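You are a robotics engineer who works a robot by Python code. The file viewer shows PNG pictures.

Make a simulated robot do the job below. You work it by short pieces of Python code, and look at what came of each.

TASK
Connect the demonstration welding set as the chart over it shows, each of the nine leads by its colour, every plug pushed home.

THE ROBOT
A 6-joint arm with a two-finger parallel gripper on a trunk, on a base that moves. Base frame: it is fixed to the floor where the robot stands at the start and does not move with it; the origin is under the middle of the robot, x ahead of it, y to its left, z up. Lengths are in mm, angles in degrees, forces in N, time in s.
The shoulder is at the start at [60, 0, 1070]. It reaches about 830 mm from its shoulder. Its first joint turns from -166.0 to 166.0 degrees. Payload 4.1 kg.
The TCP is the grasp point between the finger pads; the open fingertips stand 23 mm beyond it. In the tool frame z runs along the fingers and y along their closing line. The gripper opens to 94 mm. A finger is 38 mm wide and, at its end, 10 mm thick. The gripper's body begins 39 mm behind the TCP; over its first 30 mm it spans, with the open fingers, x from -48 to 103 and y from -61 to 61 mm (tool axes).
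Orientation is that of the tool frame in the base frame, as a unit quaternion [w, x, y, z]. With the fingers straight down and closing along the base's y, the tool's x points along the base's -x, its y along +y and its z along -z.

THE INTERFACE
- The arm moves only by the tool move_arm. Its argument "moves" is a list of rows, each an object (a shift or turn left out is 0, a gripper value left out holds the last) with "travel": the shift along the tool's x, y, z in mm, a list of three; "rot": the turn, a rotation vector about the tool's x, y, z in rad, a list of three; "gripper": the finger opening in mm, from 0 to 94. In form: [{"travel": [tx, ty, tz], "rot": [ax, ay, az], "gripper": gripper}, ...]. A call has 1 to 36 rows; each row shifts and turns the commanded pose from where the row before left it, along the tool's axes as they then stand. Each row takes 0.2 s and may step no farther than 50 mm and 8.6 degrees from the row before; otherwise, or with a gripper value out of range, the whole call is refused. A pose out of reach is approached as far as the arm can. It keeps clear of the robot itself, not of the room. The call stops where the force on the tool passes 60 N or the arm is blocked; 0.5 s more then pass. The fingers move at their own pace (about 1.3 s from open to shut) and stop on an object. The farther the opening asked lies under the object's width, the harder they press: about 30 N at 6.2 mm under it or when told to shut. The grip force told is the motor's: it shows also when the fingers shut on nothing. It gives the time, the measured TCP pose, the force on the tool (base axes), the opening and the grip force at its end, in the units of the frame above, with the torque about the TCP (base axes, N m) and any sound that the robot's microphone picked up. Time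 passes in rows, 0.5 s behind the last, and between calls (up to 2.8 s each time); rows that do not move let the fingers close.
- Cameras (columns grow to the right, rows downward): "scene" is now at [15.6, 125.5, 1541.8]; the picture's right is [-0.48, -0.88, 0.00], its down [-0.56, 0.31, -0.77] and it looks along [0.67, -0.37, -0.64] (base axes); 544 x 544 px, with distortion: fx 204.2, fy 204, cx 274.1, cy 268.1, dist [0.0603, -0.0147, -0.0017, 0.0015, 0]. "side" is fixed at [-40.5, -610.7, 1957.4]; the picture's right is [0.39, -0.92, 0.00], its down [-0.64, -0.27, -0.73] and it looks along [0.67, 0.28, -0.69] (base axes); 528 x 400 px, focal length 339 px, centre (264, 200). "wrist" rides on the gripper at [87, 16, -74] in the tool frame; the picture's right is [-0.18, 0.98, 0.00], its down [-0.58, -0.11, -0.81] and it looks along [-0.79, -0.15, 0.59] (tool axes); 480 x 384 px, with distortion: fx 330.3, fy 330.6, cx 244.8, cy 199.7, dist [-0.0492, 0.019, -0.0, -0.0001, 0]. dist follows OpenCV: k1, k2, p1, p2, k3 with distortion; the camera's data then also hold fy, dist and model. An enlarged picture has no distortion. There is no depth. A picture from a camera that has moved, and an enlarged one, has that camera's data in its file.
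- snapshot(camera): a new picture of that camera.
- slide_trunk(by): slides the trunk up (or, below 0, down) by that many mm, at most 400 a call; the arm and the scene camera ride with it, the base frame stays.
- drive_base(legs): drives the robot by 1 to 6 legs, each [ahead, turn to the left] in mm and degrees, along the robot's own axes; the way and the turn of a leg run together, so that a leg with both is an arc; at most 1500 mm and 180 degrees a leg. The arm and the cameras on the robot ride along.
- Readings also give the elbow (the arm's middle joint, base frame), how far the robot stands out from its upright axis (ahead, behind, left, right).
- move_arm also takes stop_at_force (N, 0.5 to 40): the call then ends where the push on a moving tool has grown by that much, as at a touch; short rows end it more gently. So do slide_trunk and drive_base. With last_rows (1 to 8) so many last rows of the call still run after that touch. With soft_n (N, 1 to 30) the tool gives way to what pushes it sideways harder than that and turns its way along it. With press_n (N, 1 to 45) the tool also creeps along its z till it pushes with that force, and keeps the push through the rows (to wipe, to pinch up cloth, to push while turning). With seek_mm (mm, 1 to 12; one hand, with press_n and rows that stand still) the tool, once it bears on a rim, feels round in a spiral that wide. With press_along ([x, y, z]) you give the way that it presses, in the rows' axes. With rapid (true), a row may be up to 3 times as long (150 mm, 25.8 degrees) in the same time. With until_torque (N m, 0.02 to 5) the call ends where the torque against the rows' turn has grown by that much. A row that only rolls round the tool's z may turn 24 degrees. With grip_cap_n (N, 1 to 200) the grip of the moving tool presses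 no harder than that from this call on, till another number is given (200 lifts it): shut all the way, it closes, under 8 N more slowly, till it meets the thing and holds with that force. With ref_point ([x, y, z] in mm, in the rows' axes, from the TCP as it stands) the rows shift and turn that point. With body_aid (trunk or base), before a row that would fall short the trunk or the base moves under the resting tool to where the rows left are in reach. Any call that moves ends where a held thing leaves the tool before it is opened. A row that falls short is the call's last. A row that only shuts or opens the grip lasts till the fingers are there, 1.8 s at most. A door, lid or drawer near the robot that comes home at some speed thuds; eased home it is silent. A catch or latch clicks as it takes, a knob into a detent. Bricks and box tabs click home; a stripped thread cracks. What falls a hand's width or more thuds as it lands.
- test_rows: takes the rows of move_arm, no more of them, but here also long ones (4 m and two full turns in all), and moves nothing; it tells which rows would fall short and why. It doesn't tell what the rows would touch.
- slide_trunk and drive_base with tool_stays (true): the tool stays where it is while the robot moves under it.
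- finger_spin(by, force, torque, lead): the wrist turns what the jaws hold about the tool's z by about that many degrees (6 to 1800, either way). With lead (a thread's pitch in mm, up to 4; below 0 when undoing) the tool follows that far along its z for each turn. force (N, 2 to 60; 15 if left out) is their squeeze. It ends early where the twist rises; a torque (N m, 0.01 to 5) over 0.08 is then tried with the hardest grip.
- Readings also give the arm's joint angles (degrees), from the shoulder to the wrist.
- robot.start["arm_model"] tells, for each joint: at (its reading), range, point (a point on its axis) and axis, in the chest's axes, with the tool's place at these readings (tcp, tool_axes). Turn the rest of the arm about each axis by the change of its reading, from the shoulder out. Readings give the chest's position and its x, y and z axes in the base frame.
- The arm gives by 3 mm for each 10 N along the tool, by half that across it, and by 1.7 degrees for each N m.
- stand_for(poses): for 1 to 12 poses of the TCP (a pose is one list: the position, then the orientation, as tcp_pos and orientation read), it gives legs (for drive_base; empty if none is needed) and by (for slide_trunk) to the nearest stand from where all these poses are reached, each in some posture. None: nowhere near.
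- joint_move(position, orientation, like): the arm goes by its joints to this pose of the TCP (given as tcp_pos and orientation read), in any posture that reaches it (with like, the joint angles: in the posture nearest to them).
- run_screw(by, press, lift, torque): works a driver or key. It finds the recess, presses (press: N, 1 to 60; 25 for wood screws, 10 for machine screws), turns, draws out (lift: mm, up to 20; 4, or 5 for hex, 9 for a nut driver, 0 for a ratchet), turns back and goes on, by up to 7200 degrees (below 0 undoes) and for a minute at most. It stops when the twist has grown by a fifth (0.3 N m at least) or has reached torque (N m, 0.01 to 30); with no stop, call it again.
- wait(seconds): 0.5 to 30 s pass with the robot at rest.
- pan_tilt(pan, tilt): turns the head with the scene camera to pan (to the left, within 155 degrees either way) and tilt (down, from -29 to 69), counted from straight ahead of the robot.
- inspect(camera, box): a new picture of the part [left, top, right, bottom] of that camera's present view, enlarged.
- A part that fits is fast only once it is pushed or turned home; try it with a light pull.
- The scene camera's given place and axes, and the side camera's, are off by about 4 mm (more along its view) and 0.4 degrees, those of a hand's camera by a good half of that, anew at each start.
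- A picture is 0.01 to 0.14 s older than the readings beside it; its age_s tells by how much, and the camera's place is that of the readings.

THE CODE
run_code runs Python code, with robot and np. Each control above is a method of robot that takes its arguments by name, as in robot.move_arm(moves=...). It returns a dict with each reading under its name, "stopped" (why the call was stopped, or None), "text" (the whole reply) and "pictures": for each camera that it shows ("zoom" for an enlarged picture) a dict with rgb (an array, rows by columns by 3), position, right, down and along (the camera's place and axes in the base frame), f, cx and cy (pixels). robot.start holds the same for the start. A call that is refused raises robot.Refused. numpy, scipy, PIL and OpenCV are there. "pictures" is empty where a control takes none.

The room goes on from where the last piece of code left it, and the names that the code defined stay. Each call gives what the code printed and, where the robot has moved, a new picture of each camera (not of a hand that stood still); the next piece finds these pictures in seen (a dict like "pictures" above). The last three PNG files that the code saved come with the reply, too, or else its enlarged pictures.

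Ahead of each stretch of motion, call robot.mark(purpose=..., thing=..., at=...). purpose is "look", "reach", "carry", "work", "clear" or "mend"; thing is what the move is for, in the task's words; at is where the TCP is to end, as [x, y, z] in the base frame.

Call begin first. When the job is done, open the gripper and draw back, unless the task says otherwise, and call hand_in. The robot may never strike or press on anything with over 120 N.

Request:
begin()

```text
The code runs in /workdir/runs/start0.
clock: 0.0
tcp_pos: [258.5, 316.0, 1265.5]
orientation: [-0.001, 0.0, 1.0, 0.0]
ft_force: [-0.4, 0.5, 0.0]
torque: [0.01, 0.02, 0.02]
width: 94.1
finger_force: 0.1
joint angles: [-57.9, 0.5, 0.0, 85.1, 0.0, 94.4, 57.9]
elbow: [78.6, 32.7, 1379.5]
trunk travel left (down, up): [-500.0, 90.0]
robot x, y, heading: [0.1, -1.8, 0.0]
stands out: [309.0, 255.0, 376.0, 268.0]
chest position: [0.2, 0.3, 1070.2]
chest axes: [[1.0, 0.0, 0.0], [0.0, 1.0, -0.0001], [0.0, 0.0001, 1.0]]
head pan, tilt: [-28.5, 39.9]
at 0 s; pictures: scene, wrist, side
```

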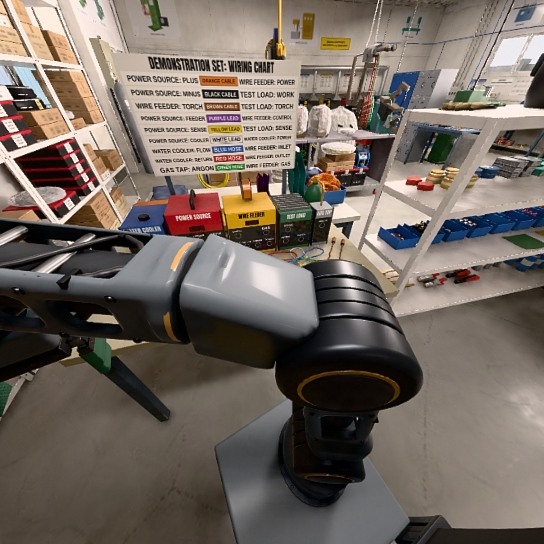

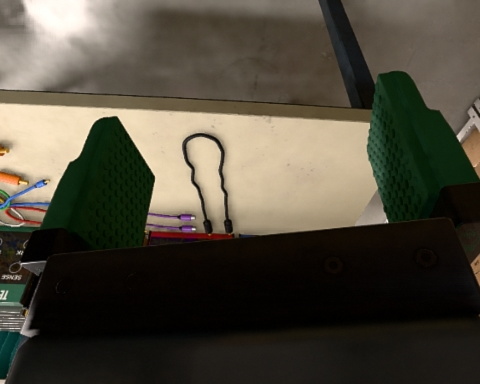

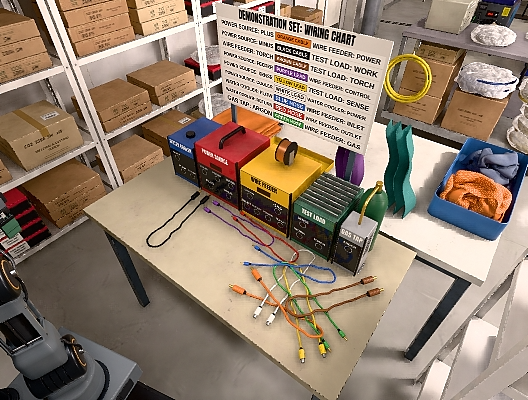

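```python
import numpy as np, cv2
from PIL import Image
def save(p,name):
    Image.fromarray(p['rgb']).save(name)
r=robot.inspect(camera='scene',box=[110,45,315,185]); print(r['text']); save(r['pictures']['zoom'],'a.png')
r=robot.inspect(camera='side',box=[150,110,400,290]); print(r['text']); save(r['pictures']['zoom'],'b.png')
r=robot.inspect(camera='side',box=[130,180,400,380]); print(r['text']); save(r['pictures']['zoom'],'c.png')
print(robot.start['arm_model'])
print({k:v for k,v in robot.start.items() if k not in('pictures','text','arm_model')})
print({k:v for k,v in r['pictures']['zoom'].items() if k!='rgb'})
```

```text
2.73 times; it has an f, cx and cy of its own
2.11 times; it has an f, cx and cy of its own
1.96 times; it has an f, cx and cy of its own
{'at': [-57.92, 0.48, 0.0, 85.14, 0.0, 94.38, 57.91], 'range': [[-164.0, 164.0], [-84.0, 118.0], [0.0, 0.0], [2.0, 147.0], [-164.0, 164.0], [-115.0, 115.0], [-172.0, 172.0]], 'point': [[60.0, -0.1, -160.8], [60.0, -0.1, 0.1], [60.5, 0.5, 93.7], [80.7, 32.8, 311.9], [136.3, 121.5, 356.3], [257.6, 315.0, 373.8], [257.6, 315.0, 303.8]], 'axis': [[0.0, 0.0001, -1.0], [-0.8473, 0.5311, 0.0001], [0.0, 0.0, 0.0], [-0.8473, 0.5311, 0.0001], [0.5296, 0.8448, 0.0764], [-0.8473, 0.5311, 0.0], [0.0, 0.0001, -1.0]], 'slides': [False, False, False, False, False, False, False], 'tcp': [257.6, 315.0, 196.8], 'tool_axes': [[-1.0, 0.0, 0.0], [0.0, 1.0, 0.0001], [0.0, 0.0001, -1.0]]}
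{'stopped': None, 'clock': 0.0, 'tcp_pos': [258.5, 316.0, 1265.5], 'orientation': [-0.001, 0.0, 1.0, 0.0], 'ft_force': [-0.4, 0.5, 0.0], 'torque': [0.01, 0.02, 0.02], 'width': 94.1, 'finger_force': 0.1, 'joint angles': [-57.9, 0.5, 0.0, 85.1, 0.0, 94.4, 57.9], 'elbow': [78.6, 32.7, 1379.5], 'trunk travel left (down, up)': [-500.0, 90.0], 'robot x, y, heading': [0.1, -1.8, 0.0], 'stands out': [309.0, 255.0, 376.0, 268.0], 'chest position': [0.2, 0.3, 1070.2], 'chest axes': [[1.0, 0.0, 0.0], [0.0, 1.0, -0.0001], [0.0, 0.0001, 1.0]], 'head pan, tilt': [-28.5, 39.9]}
{'position': array([ -40.5, -610.7, 1957.4]), 'right': array([ 0.3855, -0.9227,  0.    ]), 'down': array([-0.6354, -0.2655, -0.7251]), 'along': array([ 0.669 ,  0.2795, -0.6887]), 'f': 662.8, 'cx': 262.0, 'cy': 43.6, 'age_s': 0.093}
at 0 s; pictures: a.png, b.png, c.png
```

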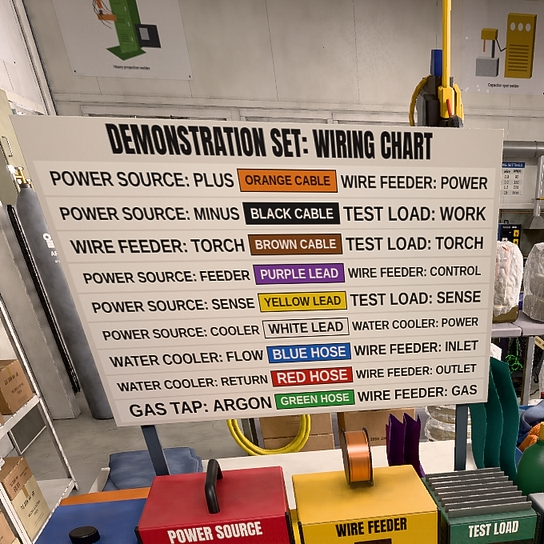

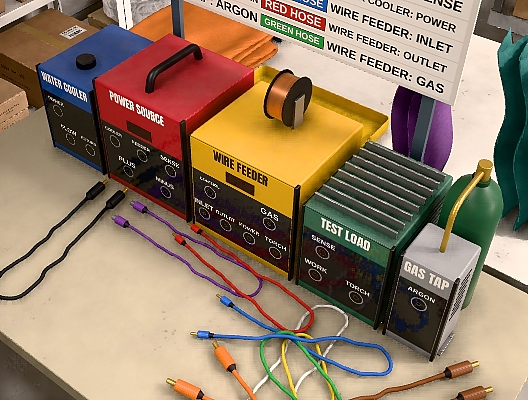

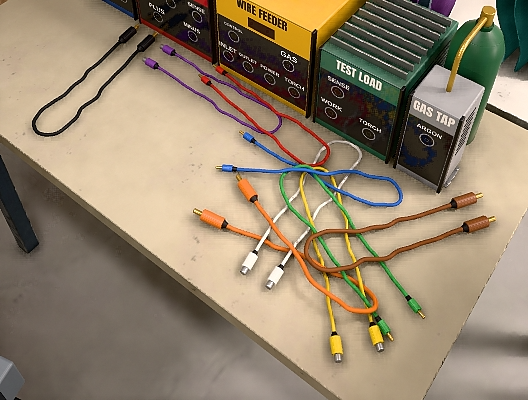

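```python
r=robot.inspect(camera='side',box=[220,230,320,310]); save(r['pictures']['zoom'],'a.png')
r=robot.inspect(camera='side',box=[260,280,360,370]); save(r['pictures']['zoom'],'b.png')
r=robot.inspect(camera='side',box=[165,130,265,230]); save(r['pictures']['zoom'],'c.png')
print(r['text'], r['pictures']['zoom']['rgb'].shape)
```

```text
4.00 times; it has an f, cx and cy of its own (400, 528, 3)
at 0 s; pictures: a.png, b.png, c.png
```

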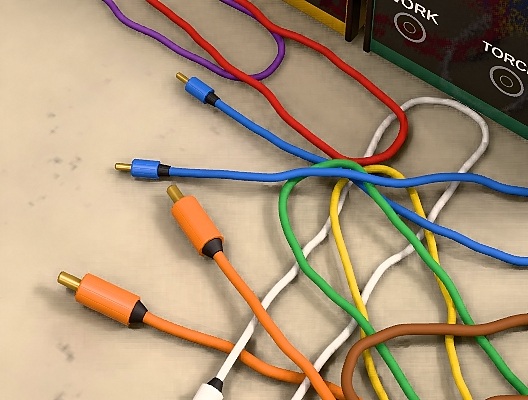

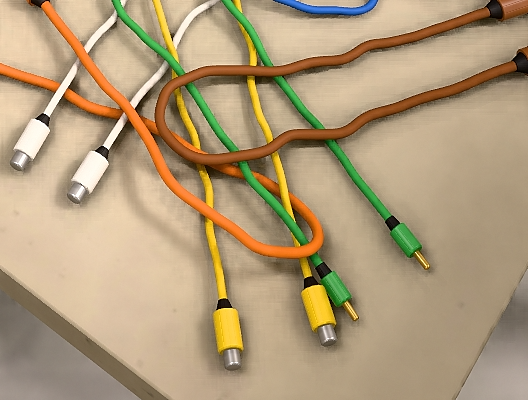

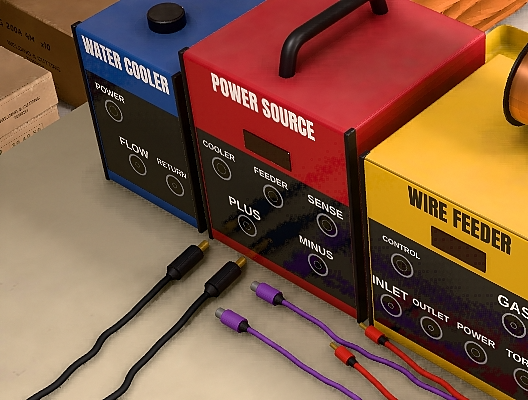

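```python
r=robot.inspect(camera='scene',box=[210,180,360,300]); save(r['pictures']['zoom'],'a.png')
r=robot.inspect(camera='side',box=[235,170,325,260]); save(r['pictures']['zoom'],'b.png')
r=robot.inspect(camera='side',box=[290,200,390,305]); save(r['pictures']['zoom'],'c.png')
print(r['text'], r['pictures']['zoom']['rgb'].shape)
```

```text
3.81 times; it has an f, cx and cy of its own (400, 528, 3)
at 0 s; pictures: a.png, b.png, c.png
```

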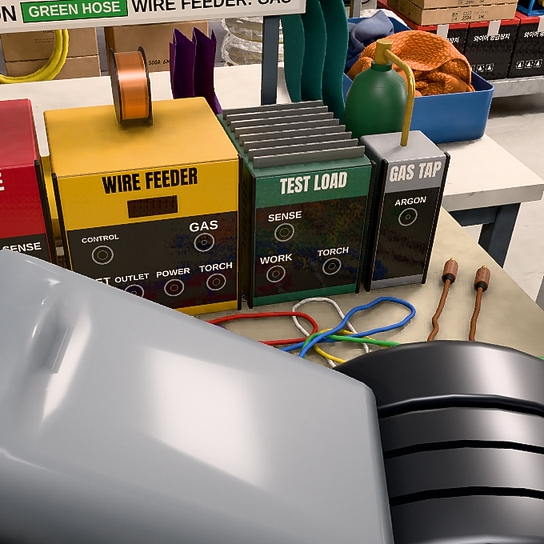

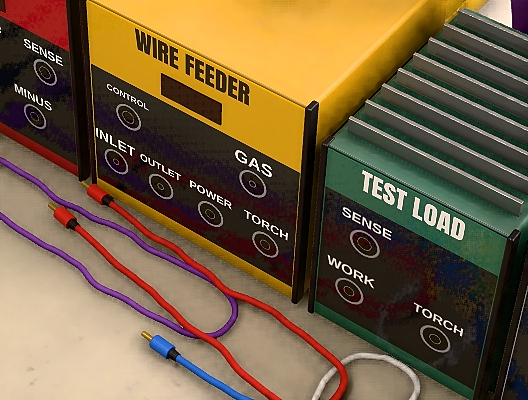

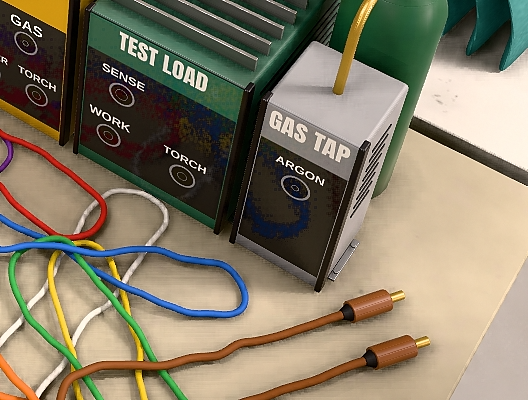

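```python
from scipy.spatial.transform import Rotation as Rot
P={}
def zoom(cam,box,name,scale=1):
    r=robot.inspect(camera=cam,box=[int(b) for b in box]); p=r['pictures']['zoom']; P[name]=p
    im=Image.fromarray(p['rgb'])
    if scale!=1: im=im.resize((im.width*scale,im.height*scale),Image.LANCZOS)
    im.save(name+'.png'); return p
def ray(p,u,v):
    f=p['f']; fy=p.get('fy',f)
    if p.get('dist') is not None and np.any(p['dist']):
        K=np.array([[f,0,p['cx']],[0,fy,p['cy']],[0,0,1.]])
        x,y=cv2.undistortPoints(np.array([[[u,v]]],float),K,np.array(p['dist'],float))[0,0]
    else: x,y=(u-p['cx'])/f,(v-p['cy'])/fy
    d=np.array(p['right'])*x+np.array(p['down'])*y+np.array(p['along'])
    return np.array(p['position'],float),d/np.linalg.norm(d)
def proj(p,X):
    X=np.atleast_2d(np.array(X,float))-np.array(p['position'])
    c=np.stack([X@np.array(p['right']),X@np.array(p['down']),X@np.array(p['along'])],1)
    f=p['f']; fy=p.get('fy',f)
    K=np.array([[f,0,p['cx']],[0,fy,p['cy']],[0,0,1.]])
    d=np.array(p['dist'],float) if p.get('dist') is not None else np.zeros(5)
    return cv2.projectPoints(c,np.zeros(3),np.zeros(3),K,d)[0][:,0].squeeze()
def tri(*rays):
    A=np.zeros((3,3));b=np.zeros(3)
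    for o,d in rays:
        M=np.eye(3)-np.outer(d,d);A+=M;b+=M@o
    X=np.linalg.solve(A,b)
    return X,[float(np.linalg.norm(np.cross(X-o,d))) for o,d in rays]
def hit(p,u,v,z=None,n=None,x0=None):
    o,d=ray(p,u,v)
    if z is not None: n=np.array([0,0,1.]);x0=np.array([0,0,z])
    return o+d*((np.array(x0)-o)@n)/(d@n)
np.set_printoptions(precision=1,suppress=True,linewidth=160)
zoom('scene',[215,190,305,280],'s1');zoom('scene',[265,190,355,280],'s2');zoom('scene',[120,170,230,280],'s3')
for k in ['s1','s2','s3']: print({a:b for a,b in P[k].items() if a!='rgb'})
print({a:b for a,b in robot.start['pictures']['scene'].items() if a!='rgb'})
```

```text
{'position': array([  15.6,  125.5, 1541.8]), 'right': array([-0.5, -0.9,  0. ]), 'down': array([-0.6,  0.3, -0.8]), 'along': array([ 0.7, -0.4, -0.6]), 'f': 1237.4, 'cx': 356.9, 'cy': 470.1, 'age_s': 0.032}
{'position': array([  15.6,  125.5, 1541.8]), 'right': array([-0.5, -0.9,  0. ]), 'down': array([-0.6,  0.3, -0.8]), 'along': array([ 0.7, -0.4, -0.6]), 'f': 1243.0, 'cx': 56.0, 'cy': 471.2, 'age_s': 0.032}
{'position': array([  15.6,  125.5, 1541.8]), 'right': array([-0.5, -0.9,  0. ]), 'down': array([-0.6,  0.3, -0.8]), 'along': array([ 0.7, -0.4, -0.6]), 'f': 1023.5, 'cx': 757.8, 'cy': 484.1, 'age_s': 0.032}
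{'position': array([  15.6,  125.5, 1541.8]), 'right': array([-0.5, -0.9,  0. ]), 'down': array([-0.6,  0.3, -0.8]), 'along': array([ 0.7, -0.4, -0.6]), 'f': 204.2, 'cx': 274.1, 'cy': 268.1, 'fy': 204.0, 'dist': array([ 0.1, -0. , -0. ,  0. ,  0. ]), 'model': 'radial', 'age_s': 0.032}
at 0 s; pictures: s1.png, s2.png, s3.png
```

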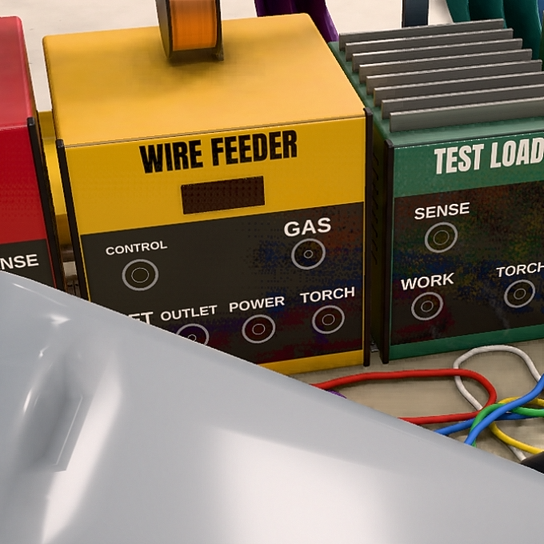

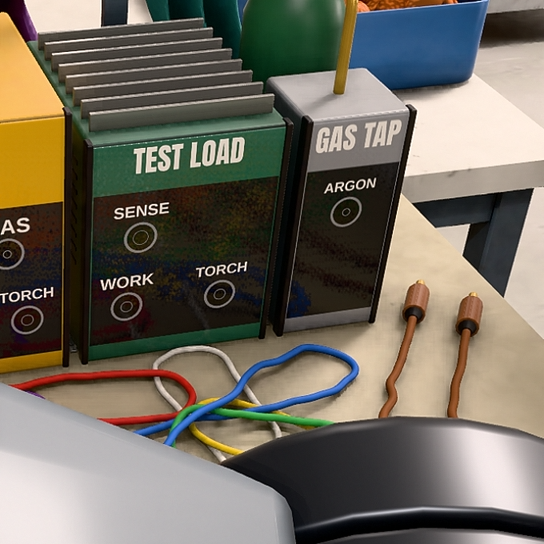

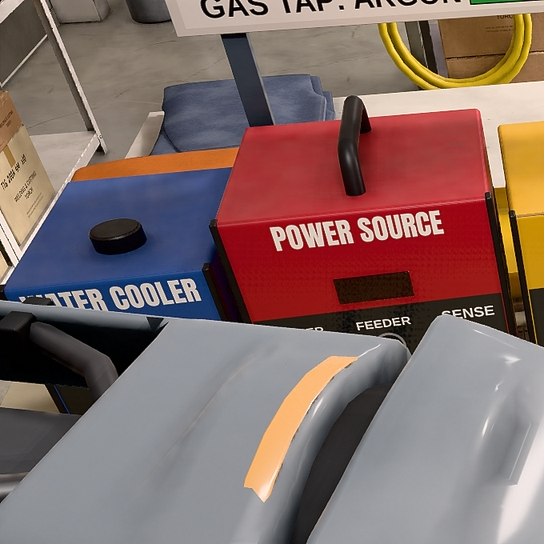

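```python
zoom('side',[168,140,256,207],'d1');zoom('side',[232,175,320,242],'d2');zoom('side',[288,215,376,282],'d3')
```

```text
at 0 s; pictures: d1.png, d2.png, d3.png
```

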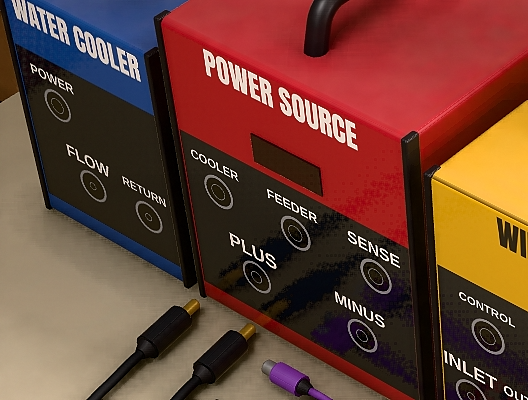

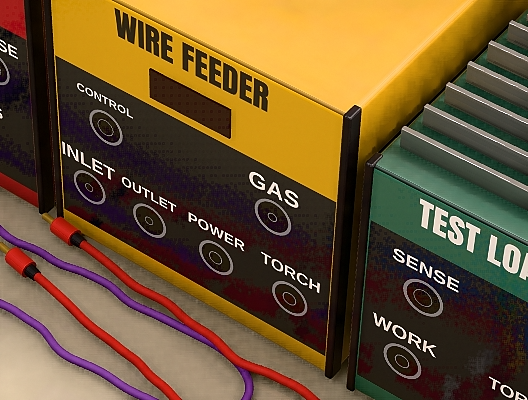

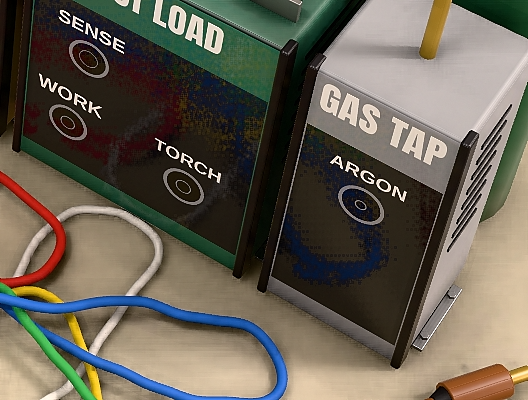

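```python
pairs={'WF.CONTROL':(('s1',140,274),('d2',106,126)),'WF.GAS':(('s1',308,254),('d2',273,216)),'WF.POWER':(('s1',258,328),('d2',216,257)),'WF.TORCH':(('s1',328,319),('d2',290,298)),
'TL.SENSE':(('s2',141,237),('d3',89,59)),'TL.WORK':(('s2',126,306),('d3',68,122)),'TL.TORCH':(('s2',219,294),('d3',184,186)),'GT.ARGON':(('s2',346,212),('d3',361,205)),
'footTLl':(('s2',84,365),('d3',16,151)),'footTLr':(('s2',263,338),('d3',237,277)),'footGTl':(('s2',279,335),('d3',262,291)),'footGTr':(('s2',372,323),('d3',396,368)),'footWFr':(('s1',366,365),('d2',331,376))}
for k,(a,b) in pairs.items():
    X,e=tri(ray(P[a[0]],*a[1:]),ray(P[b[0]],*b[1:])); print(k,X,np.array(e))
```

```text
WF.CONTROL [ 902.1 -150.2  992.5] [5.3 5.3]
WF.GAS [ 864.5 -290.8  992.3] [5.1 5.1]
WF.POWER [ 876.8 -245.   922.5] [5.7 5.7]
WF.TORCH [ 860.2 -307.2  922.5] [5.5 5.5]
TL.SENSE [ 832.  -407.2  993.6] [5.5 5.5]
TL.WORK [ 835.8 -397.1  923. ] [5.6 5.6]
TL.TORCH [ 813.  -484.2  922.7] [5.4 5.4]
GT.ARGON [ 781.9 -595.1  993.8] [5.4 5.4]
footTLl [ 846.6 -359.8  863.1] [5.4 5.4]
footTLr [ 798.3 -531.   867.4] [5.5 5.5]
footGTl [ 795.5 -548.8  866.2] [6.2 6.2]
footGTr [ 770.  -642.4  865.9] [5.8 5.8]
footWFr [ 852.9 -343.1  863.9] [5.6 5.6]
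at 0 s; pictures: none, as the robot has not moved
```

```python
ang=np.radians(-15.1); A=np.array([np.cos(ang),np.sin(ang),0]);B=np.array([-np.sin(ang),np.cos(ang),0]);Z=np.array([0,0,1.])
O=np.array([864.5,-290.8,0])  # panel origin (under WF.GAS)
def T2B(a,b,z): return O+a*A+b*B+z*Z
def B2T(X): X=np.array(X,float)-O; return np.array([X@A,X@B,X[2]])
def mosaic(cam,boxes):
    return [robot.inspect(camera=cam,box=[int(x) for x in b])['pictures']['zoom'] for b in boxes]
def ortho(pics,z,arange,brange,s,name,grid=50):
    aa=np.arange(arange[1],arange[0],-1/s);bb=np.arange(brange[1],brange[0],-1/s)
    Aa,Bb=np.meshgrid(aa,bb,indexing='ij')
    X=O+Aa[...,None]*A+Bb[...,None]*B+z*Z
    out=np.zeros(Aa.shape+(3,),np.uint8)
    for p in pics:
        Xc=X-p['position'];w=Xc@p['along']
        x=(Xc@p['right'])/w;y=(Xc@p['down'])/w
        if p.get('dist') is not None:
            k1,k2,p1,p2,k3=p['dist'];r2=x*x+y*y;g=1+k1*r2+k2*r2**2+k3*r2**3
            x,y=x*g+2*p1*x*y+p2*(r2+2*x*x),y*g+p1*(r2+2*y*y)+2*p2*x*y
        u=(x*p['f']+p['cx']).astype(np.float32);v=(y*p.get('fy',p['f'])+p['cy']).astype(np.float32)
        h,wd=p['rgb'].shape[:2];m=(u>=1)&(u<wd-2)&(v>=1)&(v<h-2)&(w>0)
        im=cv2.remap(np.ascontiguousarray(p['rgb']),u,v,cv2.INTER_CUBIC);out[m]=im[m]
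    for a in range(int(np.ceil(arange[0]/grid))*grid,int(arange[1]),grid):
        y=int((arange[1]-a)*s);cv2.line(out,(0,y),(8,y),(0,0,255),1);cv2.putText(out,str(a),(10,y+4),0,.4,(0,0,255),1)
        for b in range(int(np.ceil(brange[0]/grid))*grid,int(brange[1]),grid):
            cv2.circle(out,(int((brange[1]-b)*s),y),1,(0,0,255),-1)
    for b in range(int(np.ceil(brange[0]/grid))*grid,int(brange[1]),grid):
        x=int((brange[1]-b)*s);cv2.putText(out,str(b),(x-12,out.shape[0]-6),0,.35,(0,0,255),1)
    Image.fromarray(out).save(name+'.png');return out
def tiles(x0,y0,x1,y1,w,h):
    return [[x,y,x+w,y+h] for y in np.linspace(y0,y1-h,int(np.ceil((y1-y0-h)/(h-6)))+1) for x in np.linspace(x0,x1-w,int(np.ceil((x1-x0-w)/(w-6)))+1)]
M=mosaic('side',tiles(70,130,430,400,106,80));print(len(M))
_=ortho(M,868,(-560,150),(-600,900),0.9,'a',100)
_=ortho(M,868,(-480,30),(-560,100),1.8,'b',50)
for k,(a,b) in pairs.items():
    X,e=tri(ray(P[a[0]],*a[1:]),ray(P[b[0]],*b[1:])); print(k,B2T(X))
```

```text
16
WF.CONTROL [ -0.4 145.5 992.5]
WF.GAS [  0.    0.  992.3]
WF.POWER [ -0.1  47.4 922.5]
WF.TORCH [  0.1 -17.  922.5]
TL.SENSE [  -1.  -120.8  993.6]
TL.WORK [  -0.  -110.1  923. ]
TL.TORCH [   0.7 -200.2  922.7]
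GT.ARGON [  -0.5 -315.3  993.8]
footTLl [  0.7 -71.3 863.1]
footTLr [  -1.4 -249.2  867.4]
footGTl [   0.6 -267.   866.2]
footGTr [   0.4 -364.   865.9]
footWFr [  2.4 -53.5 863.9]
at 0 s; pictures: a.png, b.png
```

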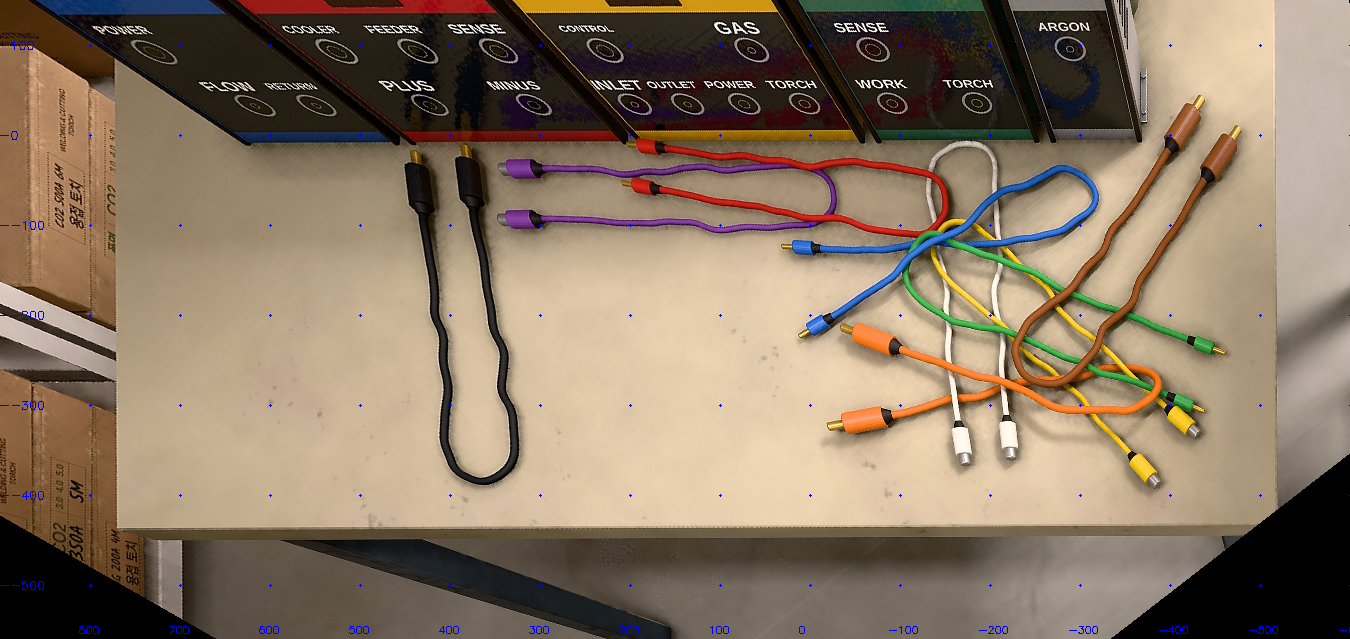

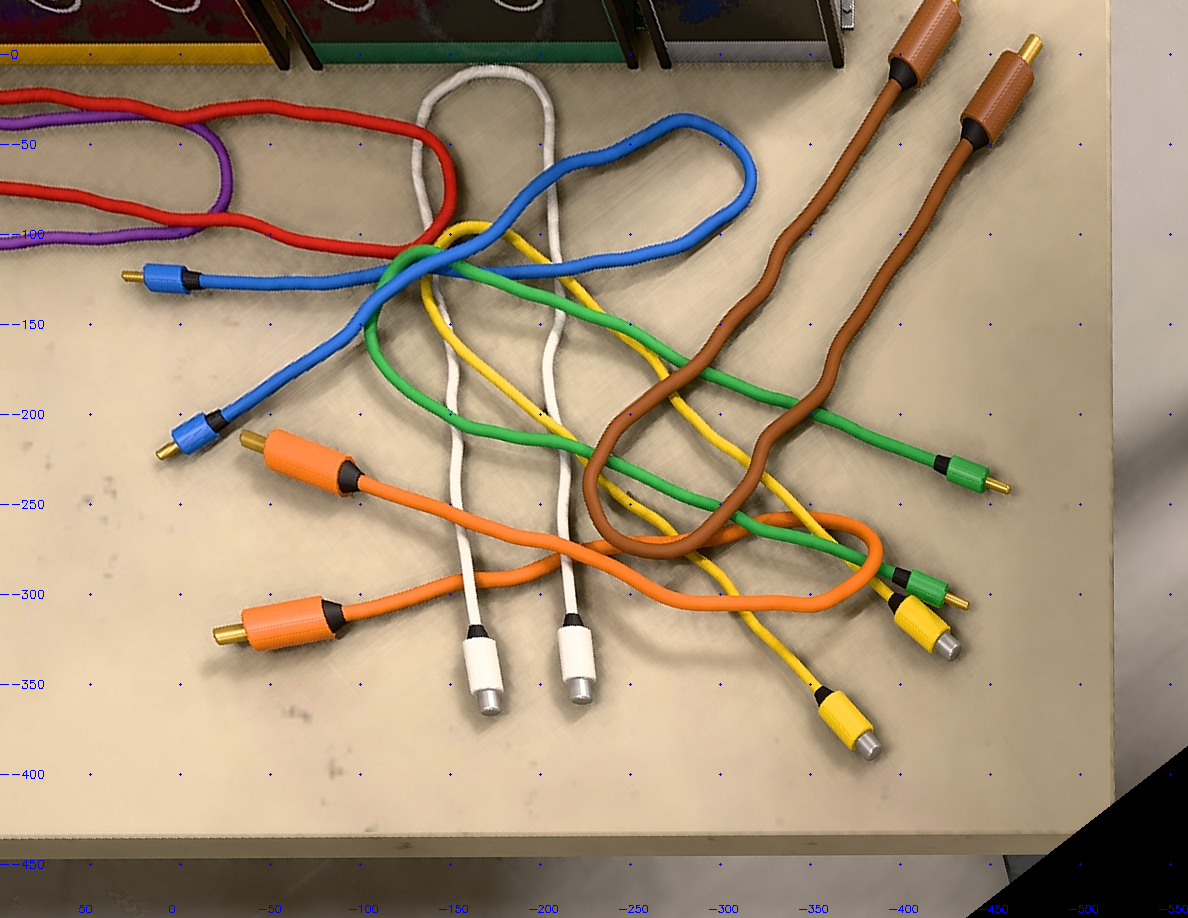

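```python
zoom('side',[268,250,318,288],'a',2);zoom('side',[265,285,335,338],'b',2);zoom('scene',[270,240,330,270],'c',2)
```

```text
at 0 s; pictures: a.png, b.png, c.png
```

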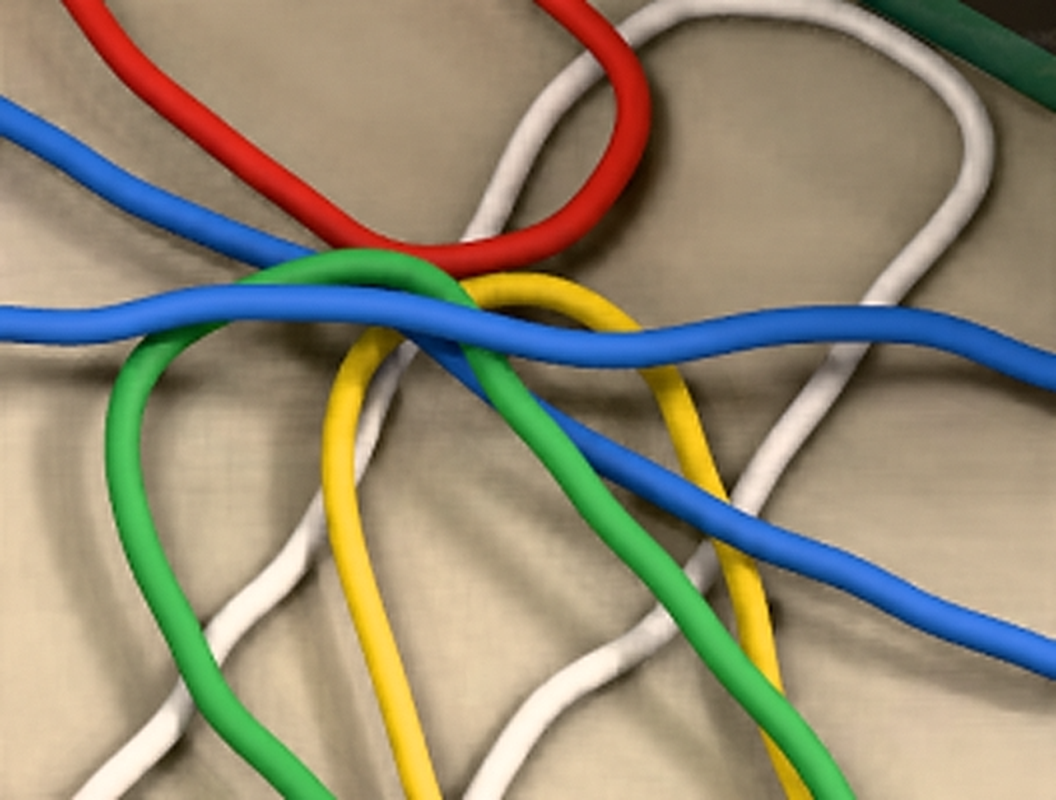

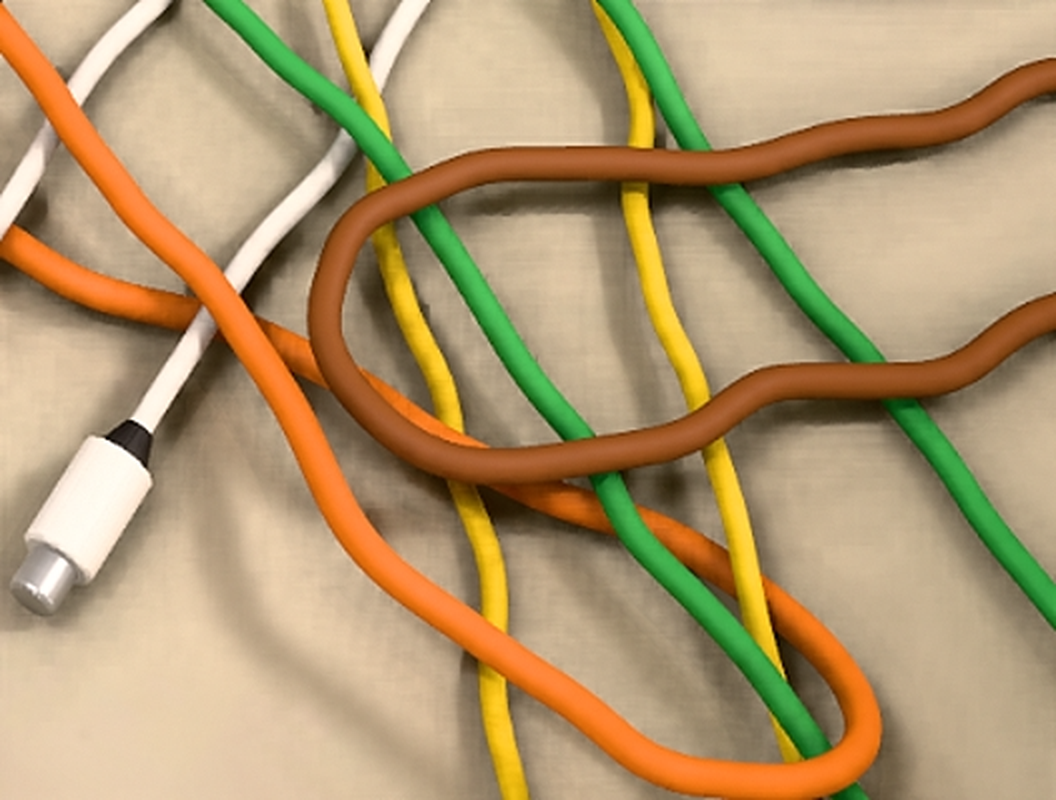

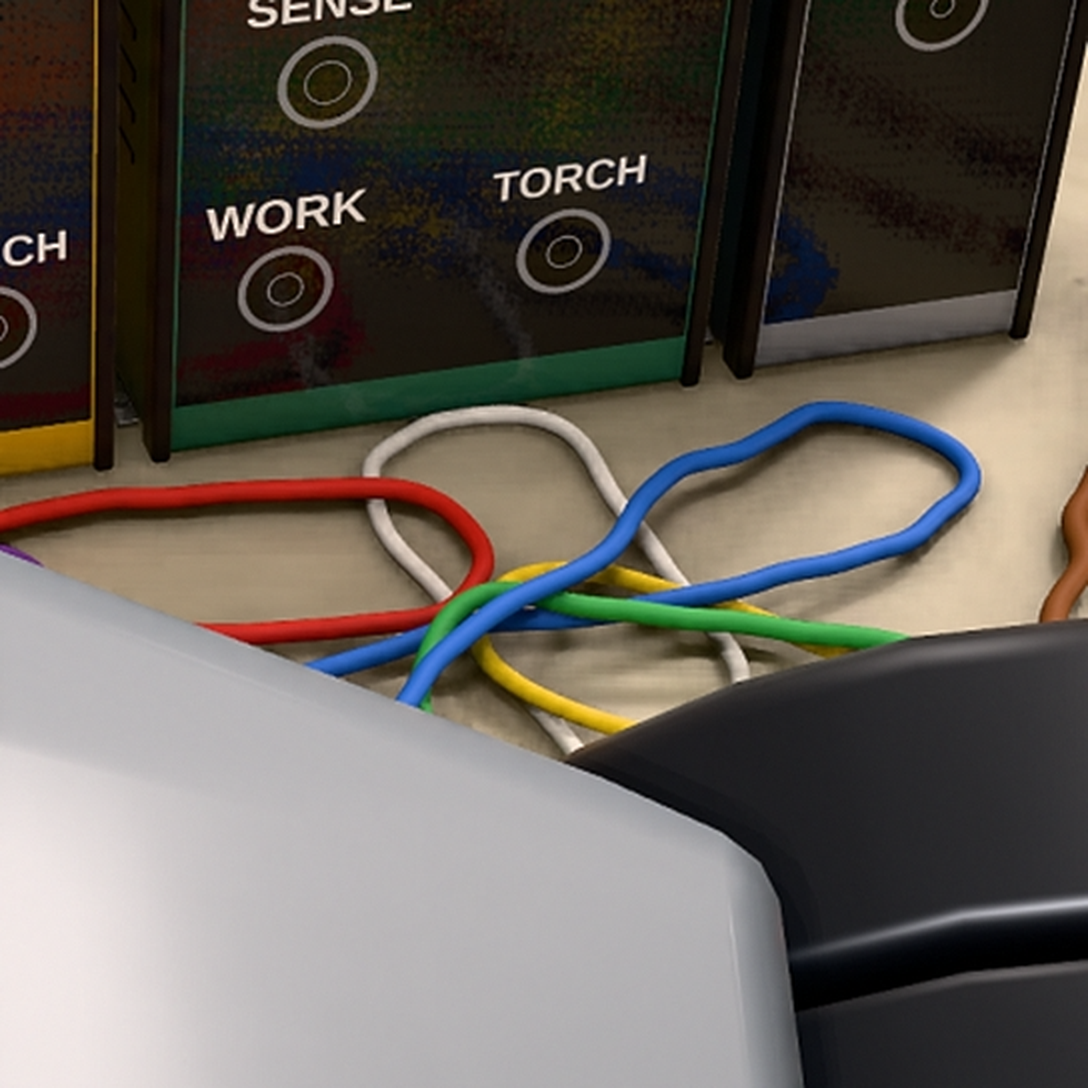

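```python
robot.mark(purpose='look',thing='gripper shape, for the room at the sockets',at=[258.5,316.0,1265.5])
r=robot.pan_tilt(pan=15,tilt=42); print(r['text'])
s=robot.snapshot(camera='scene')['pictures']['scene']
print(proj(s,[258.5,316,1265.5]))
u,v=proj(s,[258.5,316,1310]); zoom('scene',[u-70,v-70,u+70,v+70],'h1',2)
```

```text
clock: 1.5
tcp_pos: [258.5, 316.0, 1265.5]
orientation: [-0.001, 0.0, 1.0, 0.0]
ft_force: [0.2, -0.5, -0.2]
torque: [0.01, 0.03, -0.01]
width: 94.1
finger_force: 0.1
joint angles: [-57.9, 0.5, 0.0, 85.1, 0.0, 94.4, 57.9]
elbow: [78.6, 32.7, 1379.5]
trunk travel left (down, up): [-500.0, 90.0]
robot x, y, heading: [0.1, -1.8, 0.0]
stands out: [309.0, 255.0, 376.0, 268.0]
chest position: [0.2, 0.3, 1070.2]
chest axes: [[1.0, 0.0, 0.0], [0.0, 1.0, -0.0001], [0.0, 0.0001, 1.0]]
head pan, tilt: [15.0, 42.0]
[240.6 283. ]
at 2 s; pictures: scene, wrist, side, h1.png
```

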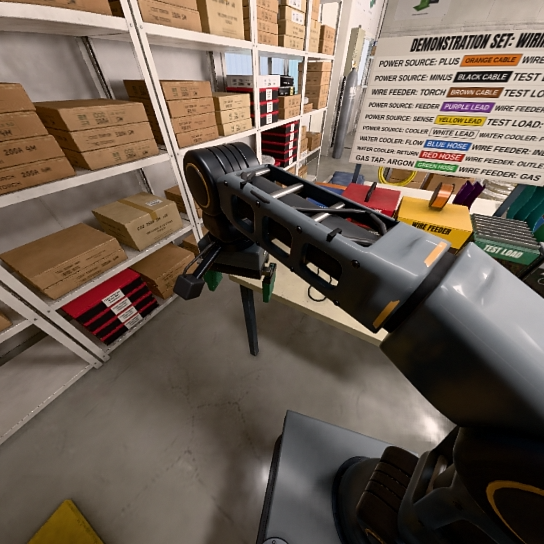

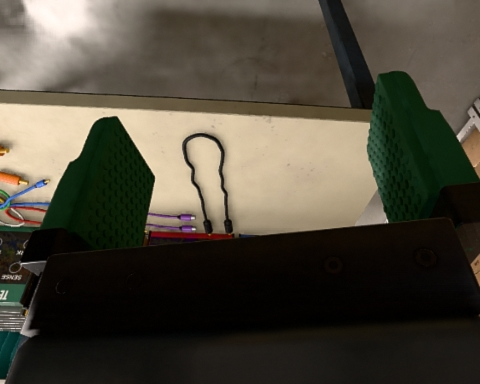

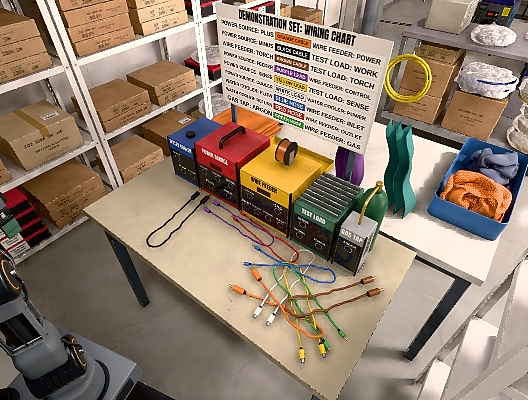

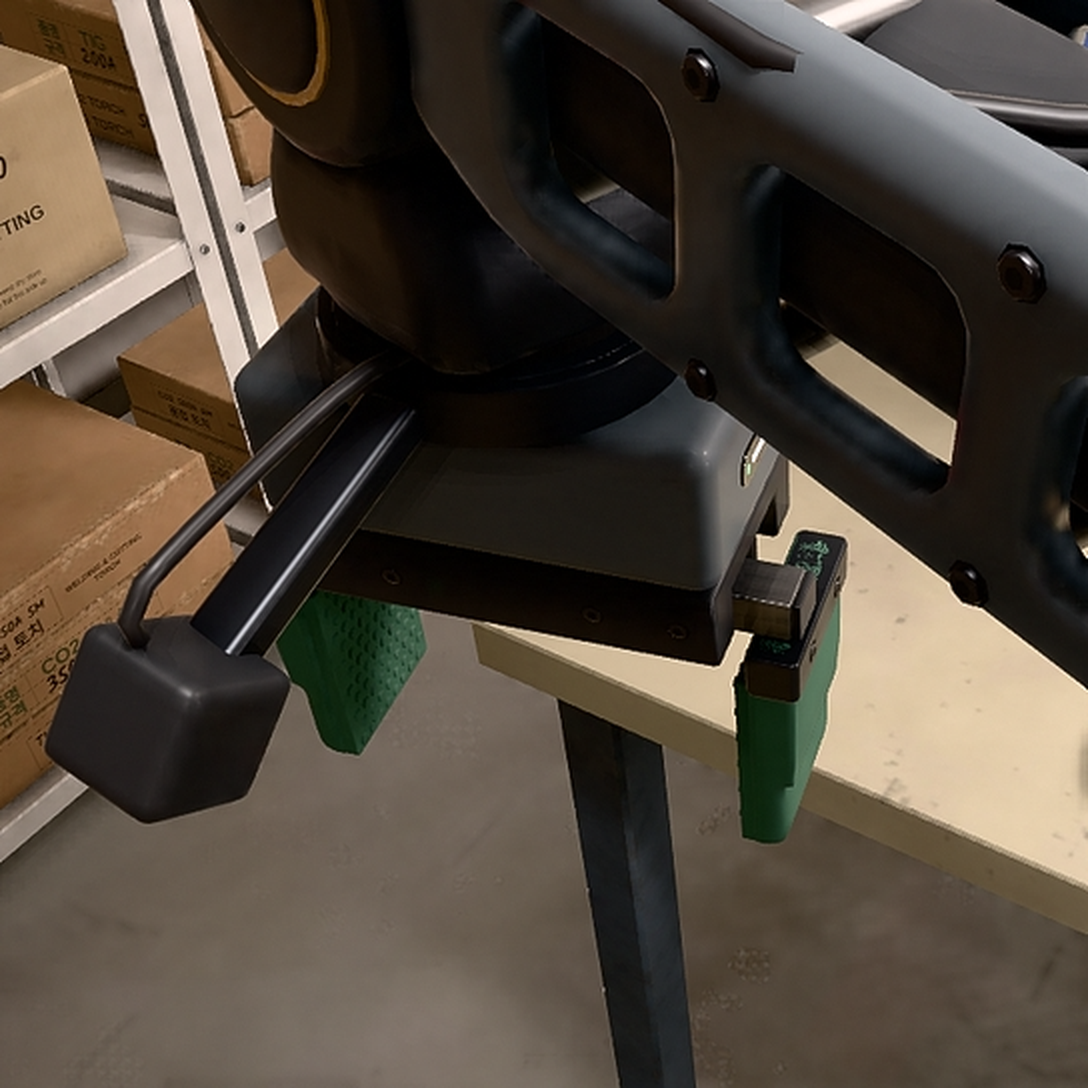

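```python
def Rq(q): return Rot.from_quat([q[1],q[2],q[3],q[0]]).as_matrix()
def qR(R):
    q=Rot.from_matrix(R).as_quat(); return [float(q[3]),float(q[0]),float(q[1]),float(q[2])]
cur=r
p0=np.array(r['tcp_pos']);R0=Rq(r['orientation'])
w=robot.snapshot(camera='wrist')['pictures']['wrist'];P['w0']=w
def totool(X): return R0.T@(X-p0)
def hitT(p,u,v,axis,val):
    o,d=ray(p,u,v);o=totool(o);d=R0.T@d;return o+d*(val-o[axis])/d[axis]
print('cam',totool(w['position']))
for nm,(u,v),ax,val in [('Rfinger tip near',(378,73),1,47),('R tip far',(367,150),1,47),('Rroot far',(388,222),1,47),('L tip near',(117,117),1,-47),('L tip far',(155,178),1,-47),('L far root',(143,245),1,-47),('rail L',(52,255),2,-39),('rail R',(449,217),2,-39)]:
    print(nm,hitT(w,u,v,ax,val))
h=P['h1']
for nm,(u,v),ax,val in [('rail corner low',(722,665),2,-39),('rail far corner',(790,510),2,-39),('rail left',(322,590),2,-39),('finger tip L near',(358,753),1,47),('finger tip L far',(426,645),1,47),('finger R tip inner',(742,838),1,-47),('finger R outer',(783,842),2,23),('camera low',(148,823),1,3),('camera l',(45,750),1,30),('camera top',(290,685),1,3)]:
    print(nm,hitT(h,(u-.5)/2,(v-.5)/2,ax,val))
print(tri(ray(w,449,217),ray(h,322/2,590/2))[1], totool(tri(ray(w,52,255),ray(h,722/2,665/2))[0]))
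zoom('wrist',[0,60,240,300],'a',2);zoom('wrist',[240,40,480,280],'b',2);zoom('side',[0,180,70,270],'c',2)
```

```text
cam [ 88.   15.5 -73.9]
Rfinger tip near [19.7 47.  22.1]
R tip far [-15.7  47.   21.5]
Rroot far [-16.6  47.  -12.7]
L tip near [ 16.7 -47.   24.5]
L tip far [-19.8 -47.   24.4]
L far root [-21.2 -47.   -9.9]
rail L [ 27.6 -42.2 -39. ]
rail R [ 28.   45.2 -39. ]
rail corner low [ 18.7 -46.1 -39. ]
rail far corner [-33.  -45.8 -39. ]
rail left [ 19.4  44.6 -39. ]
finger tip L near [20.1 47.  13.7]
finger tip L far [-17.   47.   12.8]
finger R tip inner [ 15.1 -47.   21.3]
finger R outer [ 12.4 -56.1  23. ]
camera low [122.6   3.  -95.4]
camera l [110.8  30.  -90.2]
camera top [ 86.3   3.  -87.2]
[0.8604784099979554, 0.8604784099980243] [ 20.6 -46.9 -37.5]
at 2 s; pictures: a.png, b.png, c.png
```

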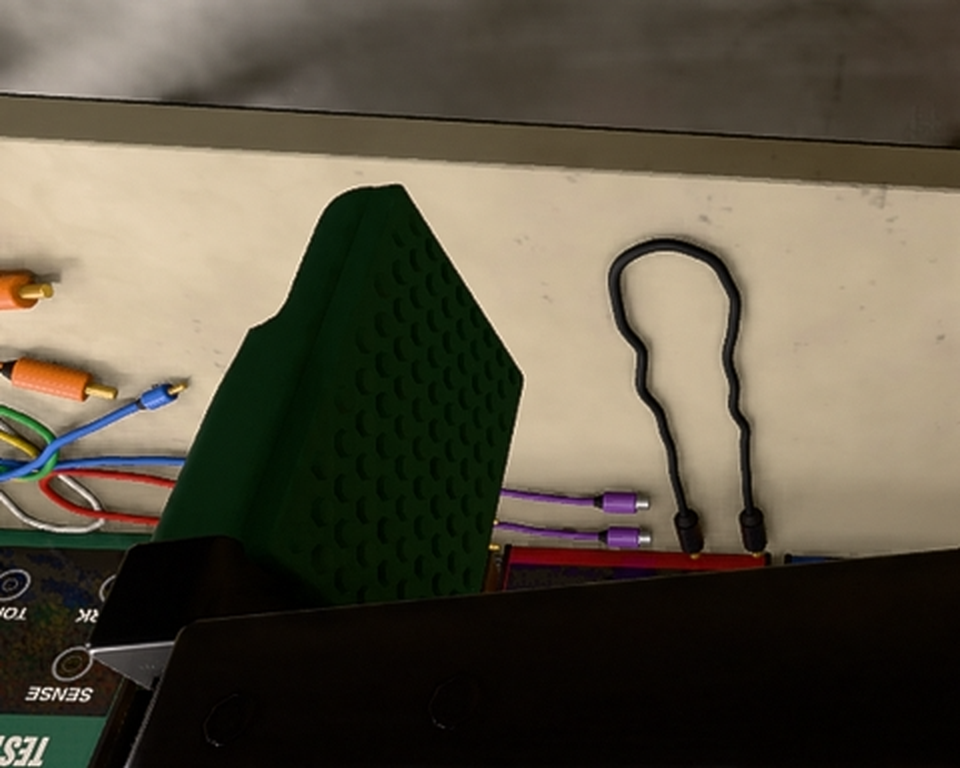

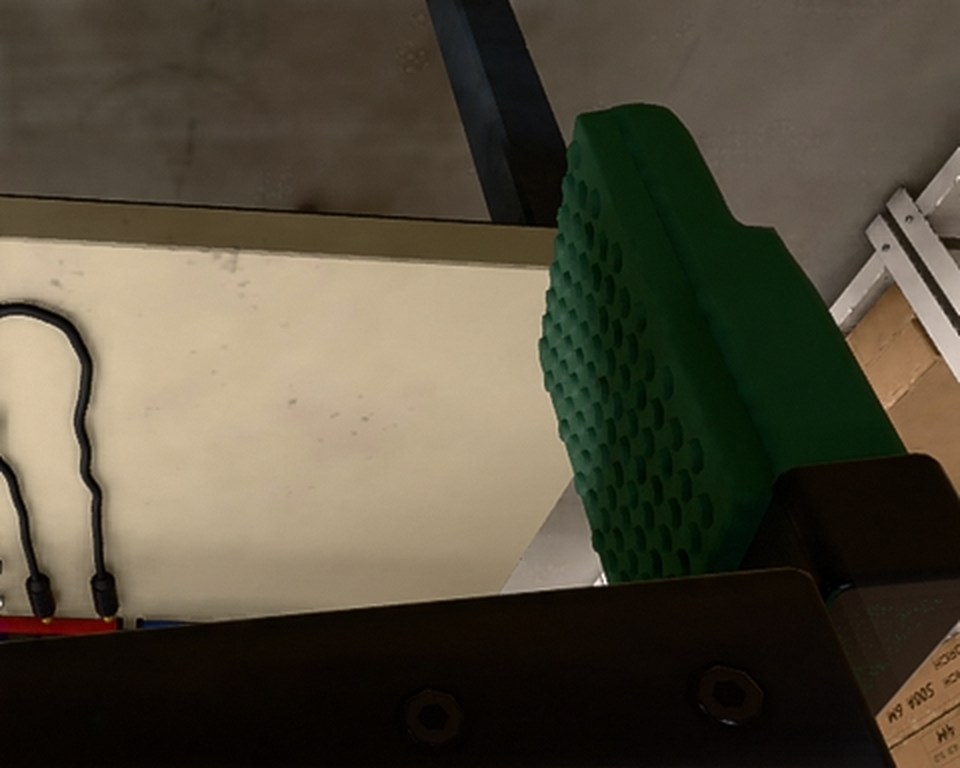

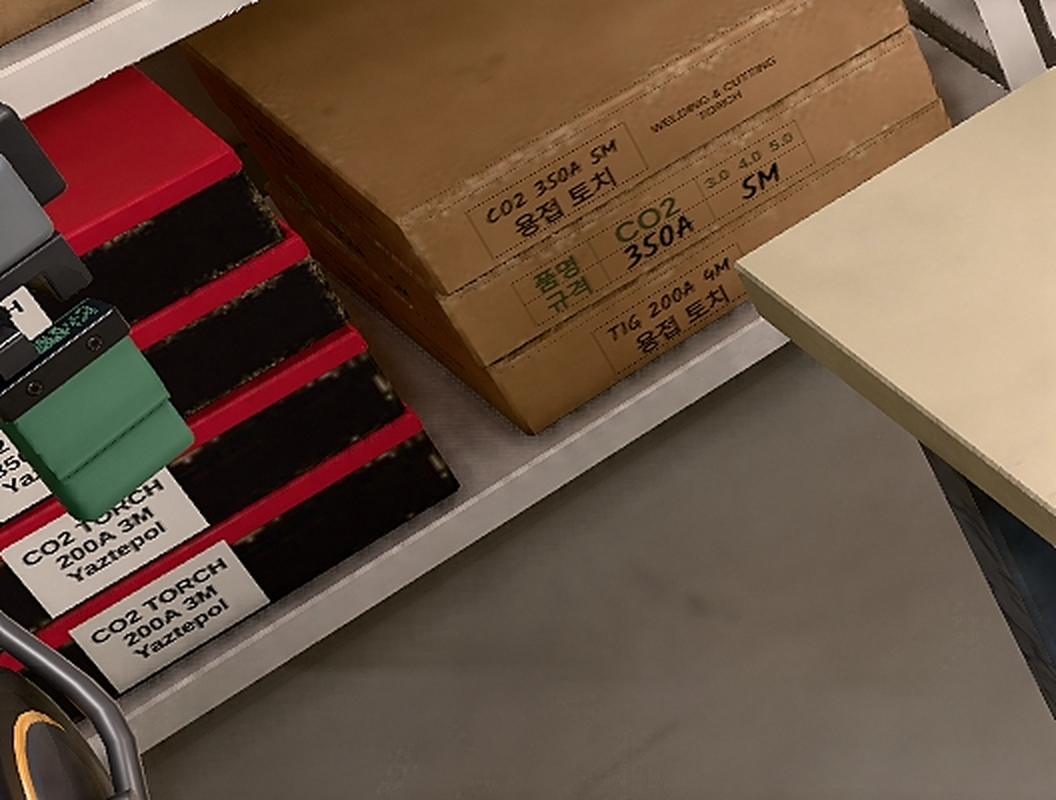

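```python
zoom('side',[0,240,200,400],'a',2)
sc=robot.snapshot(camera='scene')['pictures']['scene']
s0=robot.start['pictures']['scene']; sd=robot.start['pictures']['side']
print(tri(ray(sc,287,410),ray(s0,216,445)))
for z in (880,900): print(z,hit(s0,216,445,z=z),hit(s0,291,399,z=z),hit(s0,408,516,z=z),hit(sc,287,410,z=z),hit(sc,257,540,z=z))
print(sc['position'],s0['position'])
print(B2T([0,0,0]))
zoom('side',[0,170,50,230],'b',2);zoom('scene',[180,330,544,544],'c',2)
```

```text
(array([194.3, 197.4, 849.1]), [0.7475610370590142, 0.7475610370589671])
880 [187.  194.1 880. ] [181.  -18.4 880. ] [-101.2 -116.1  880. ] [185.8 197.  880. ] [-28.6 209.5 880. ]
900 [181.9 192.  900. ] [176. -14. 900.] [ -97.7 -108.8  900. ] [180.8 196.8 900. ] [-27.1 208.9 900. ]
[  21.6  188.5 1538.6] [  15.6  125.5 1541.8]
[-910.4   55.6    0. ]
at 2 s; pictures: a.png, b.png, c.png
```

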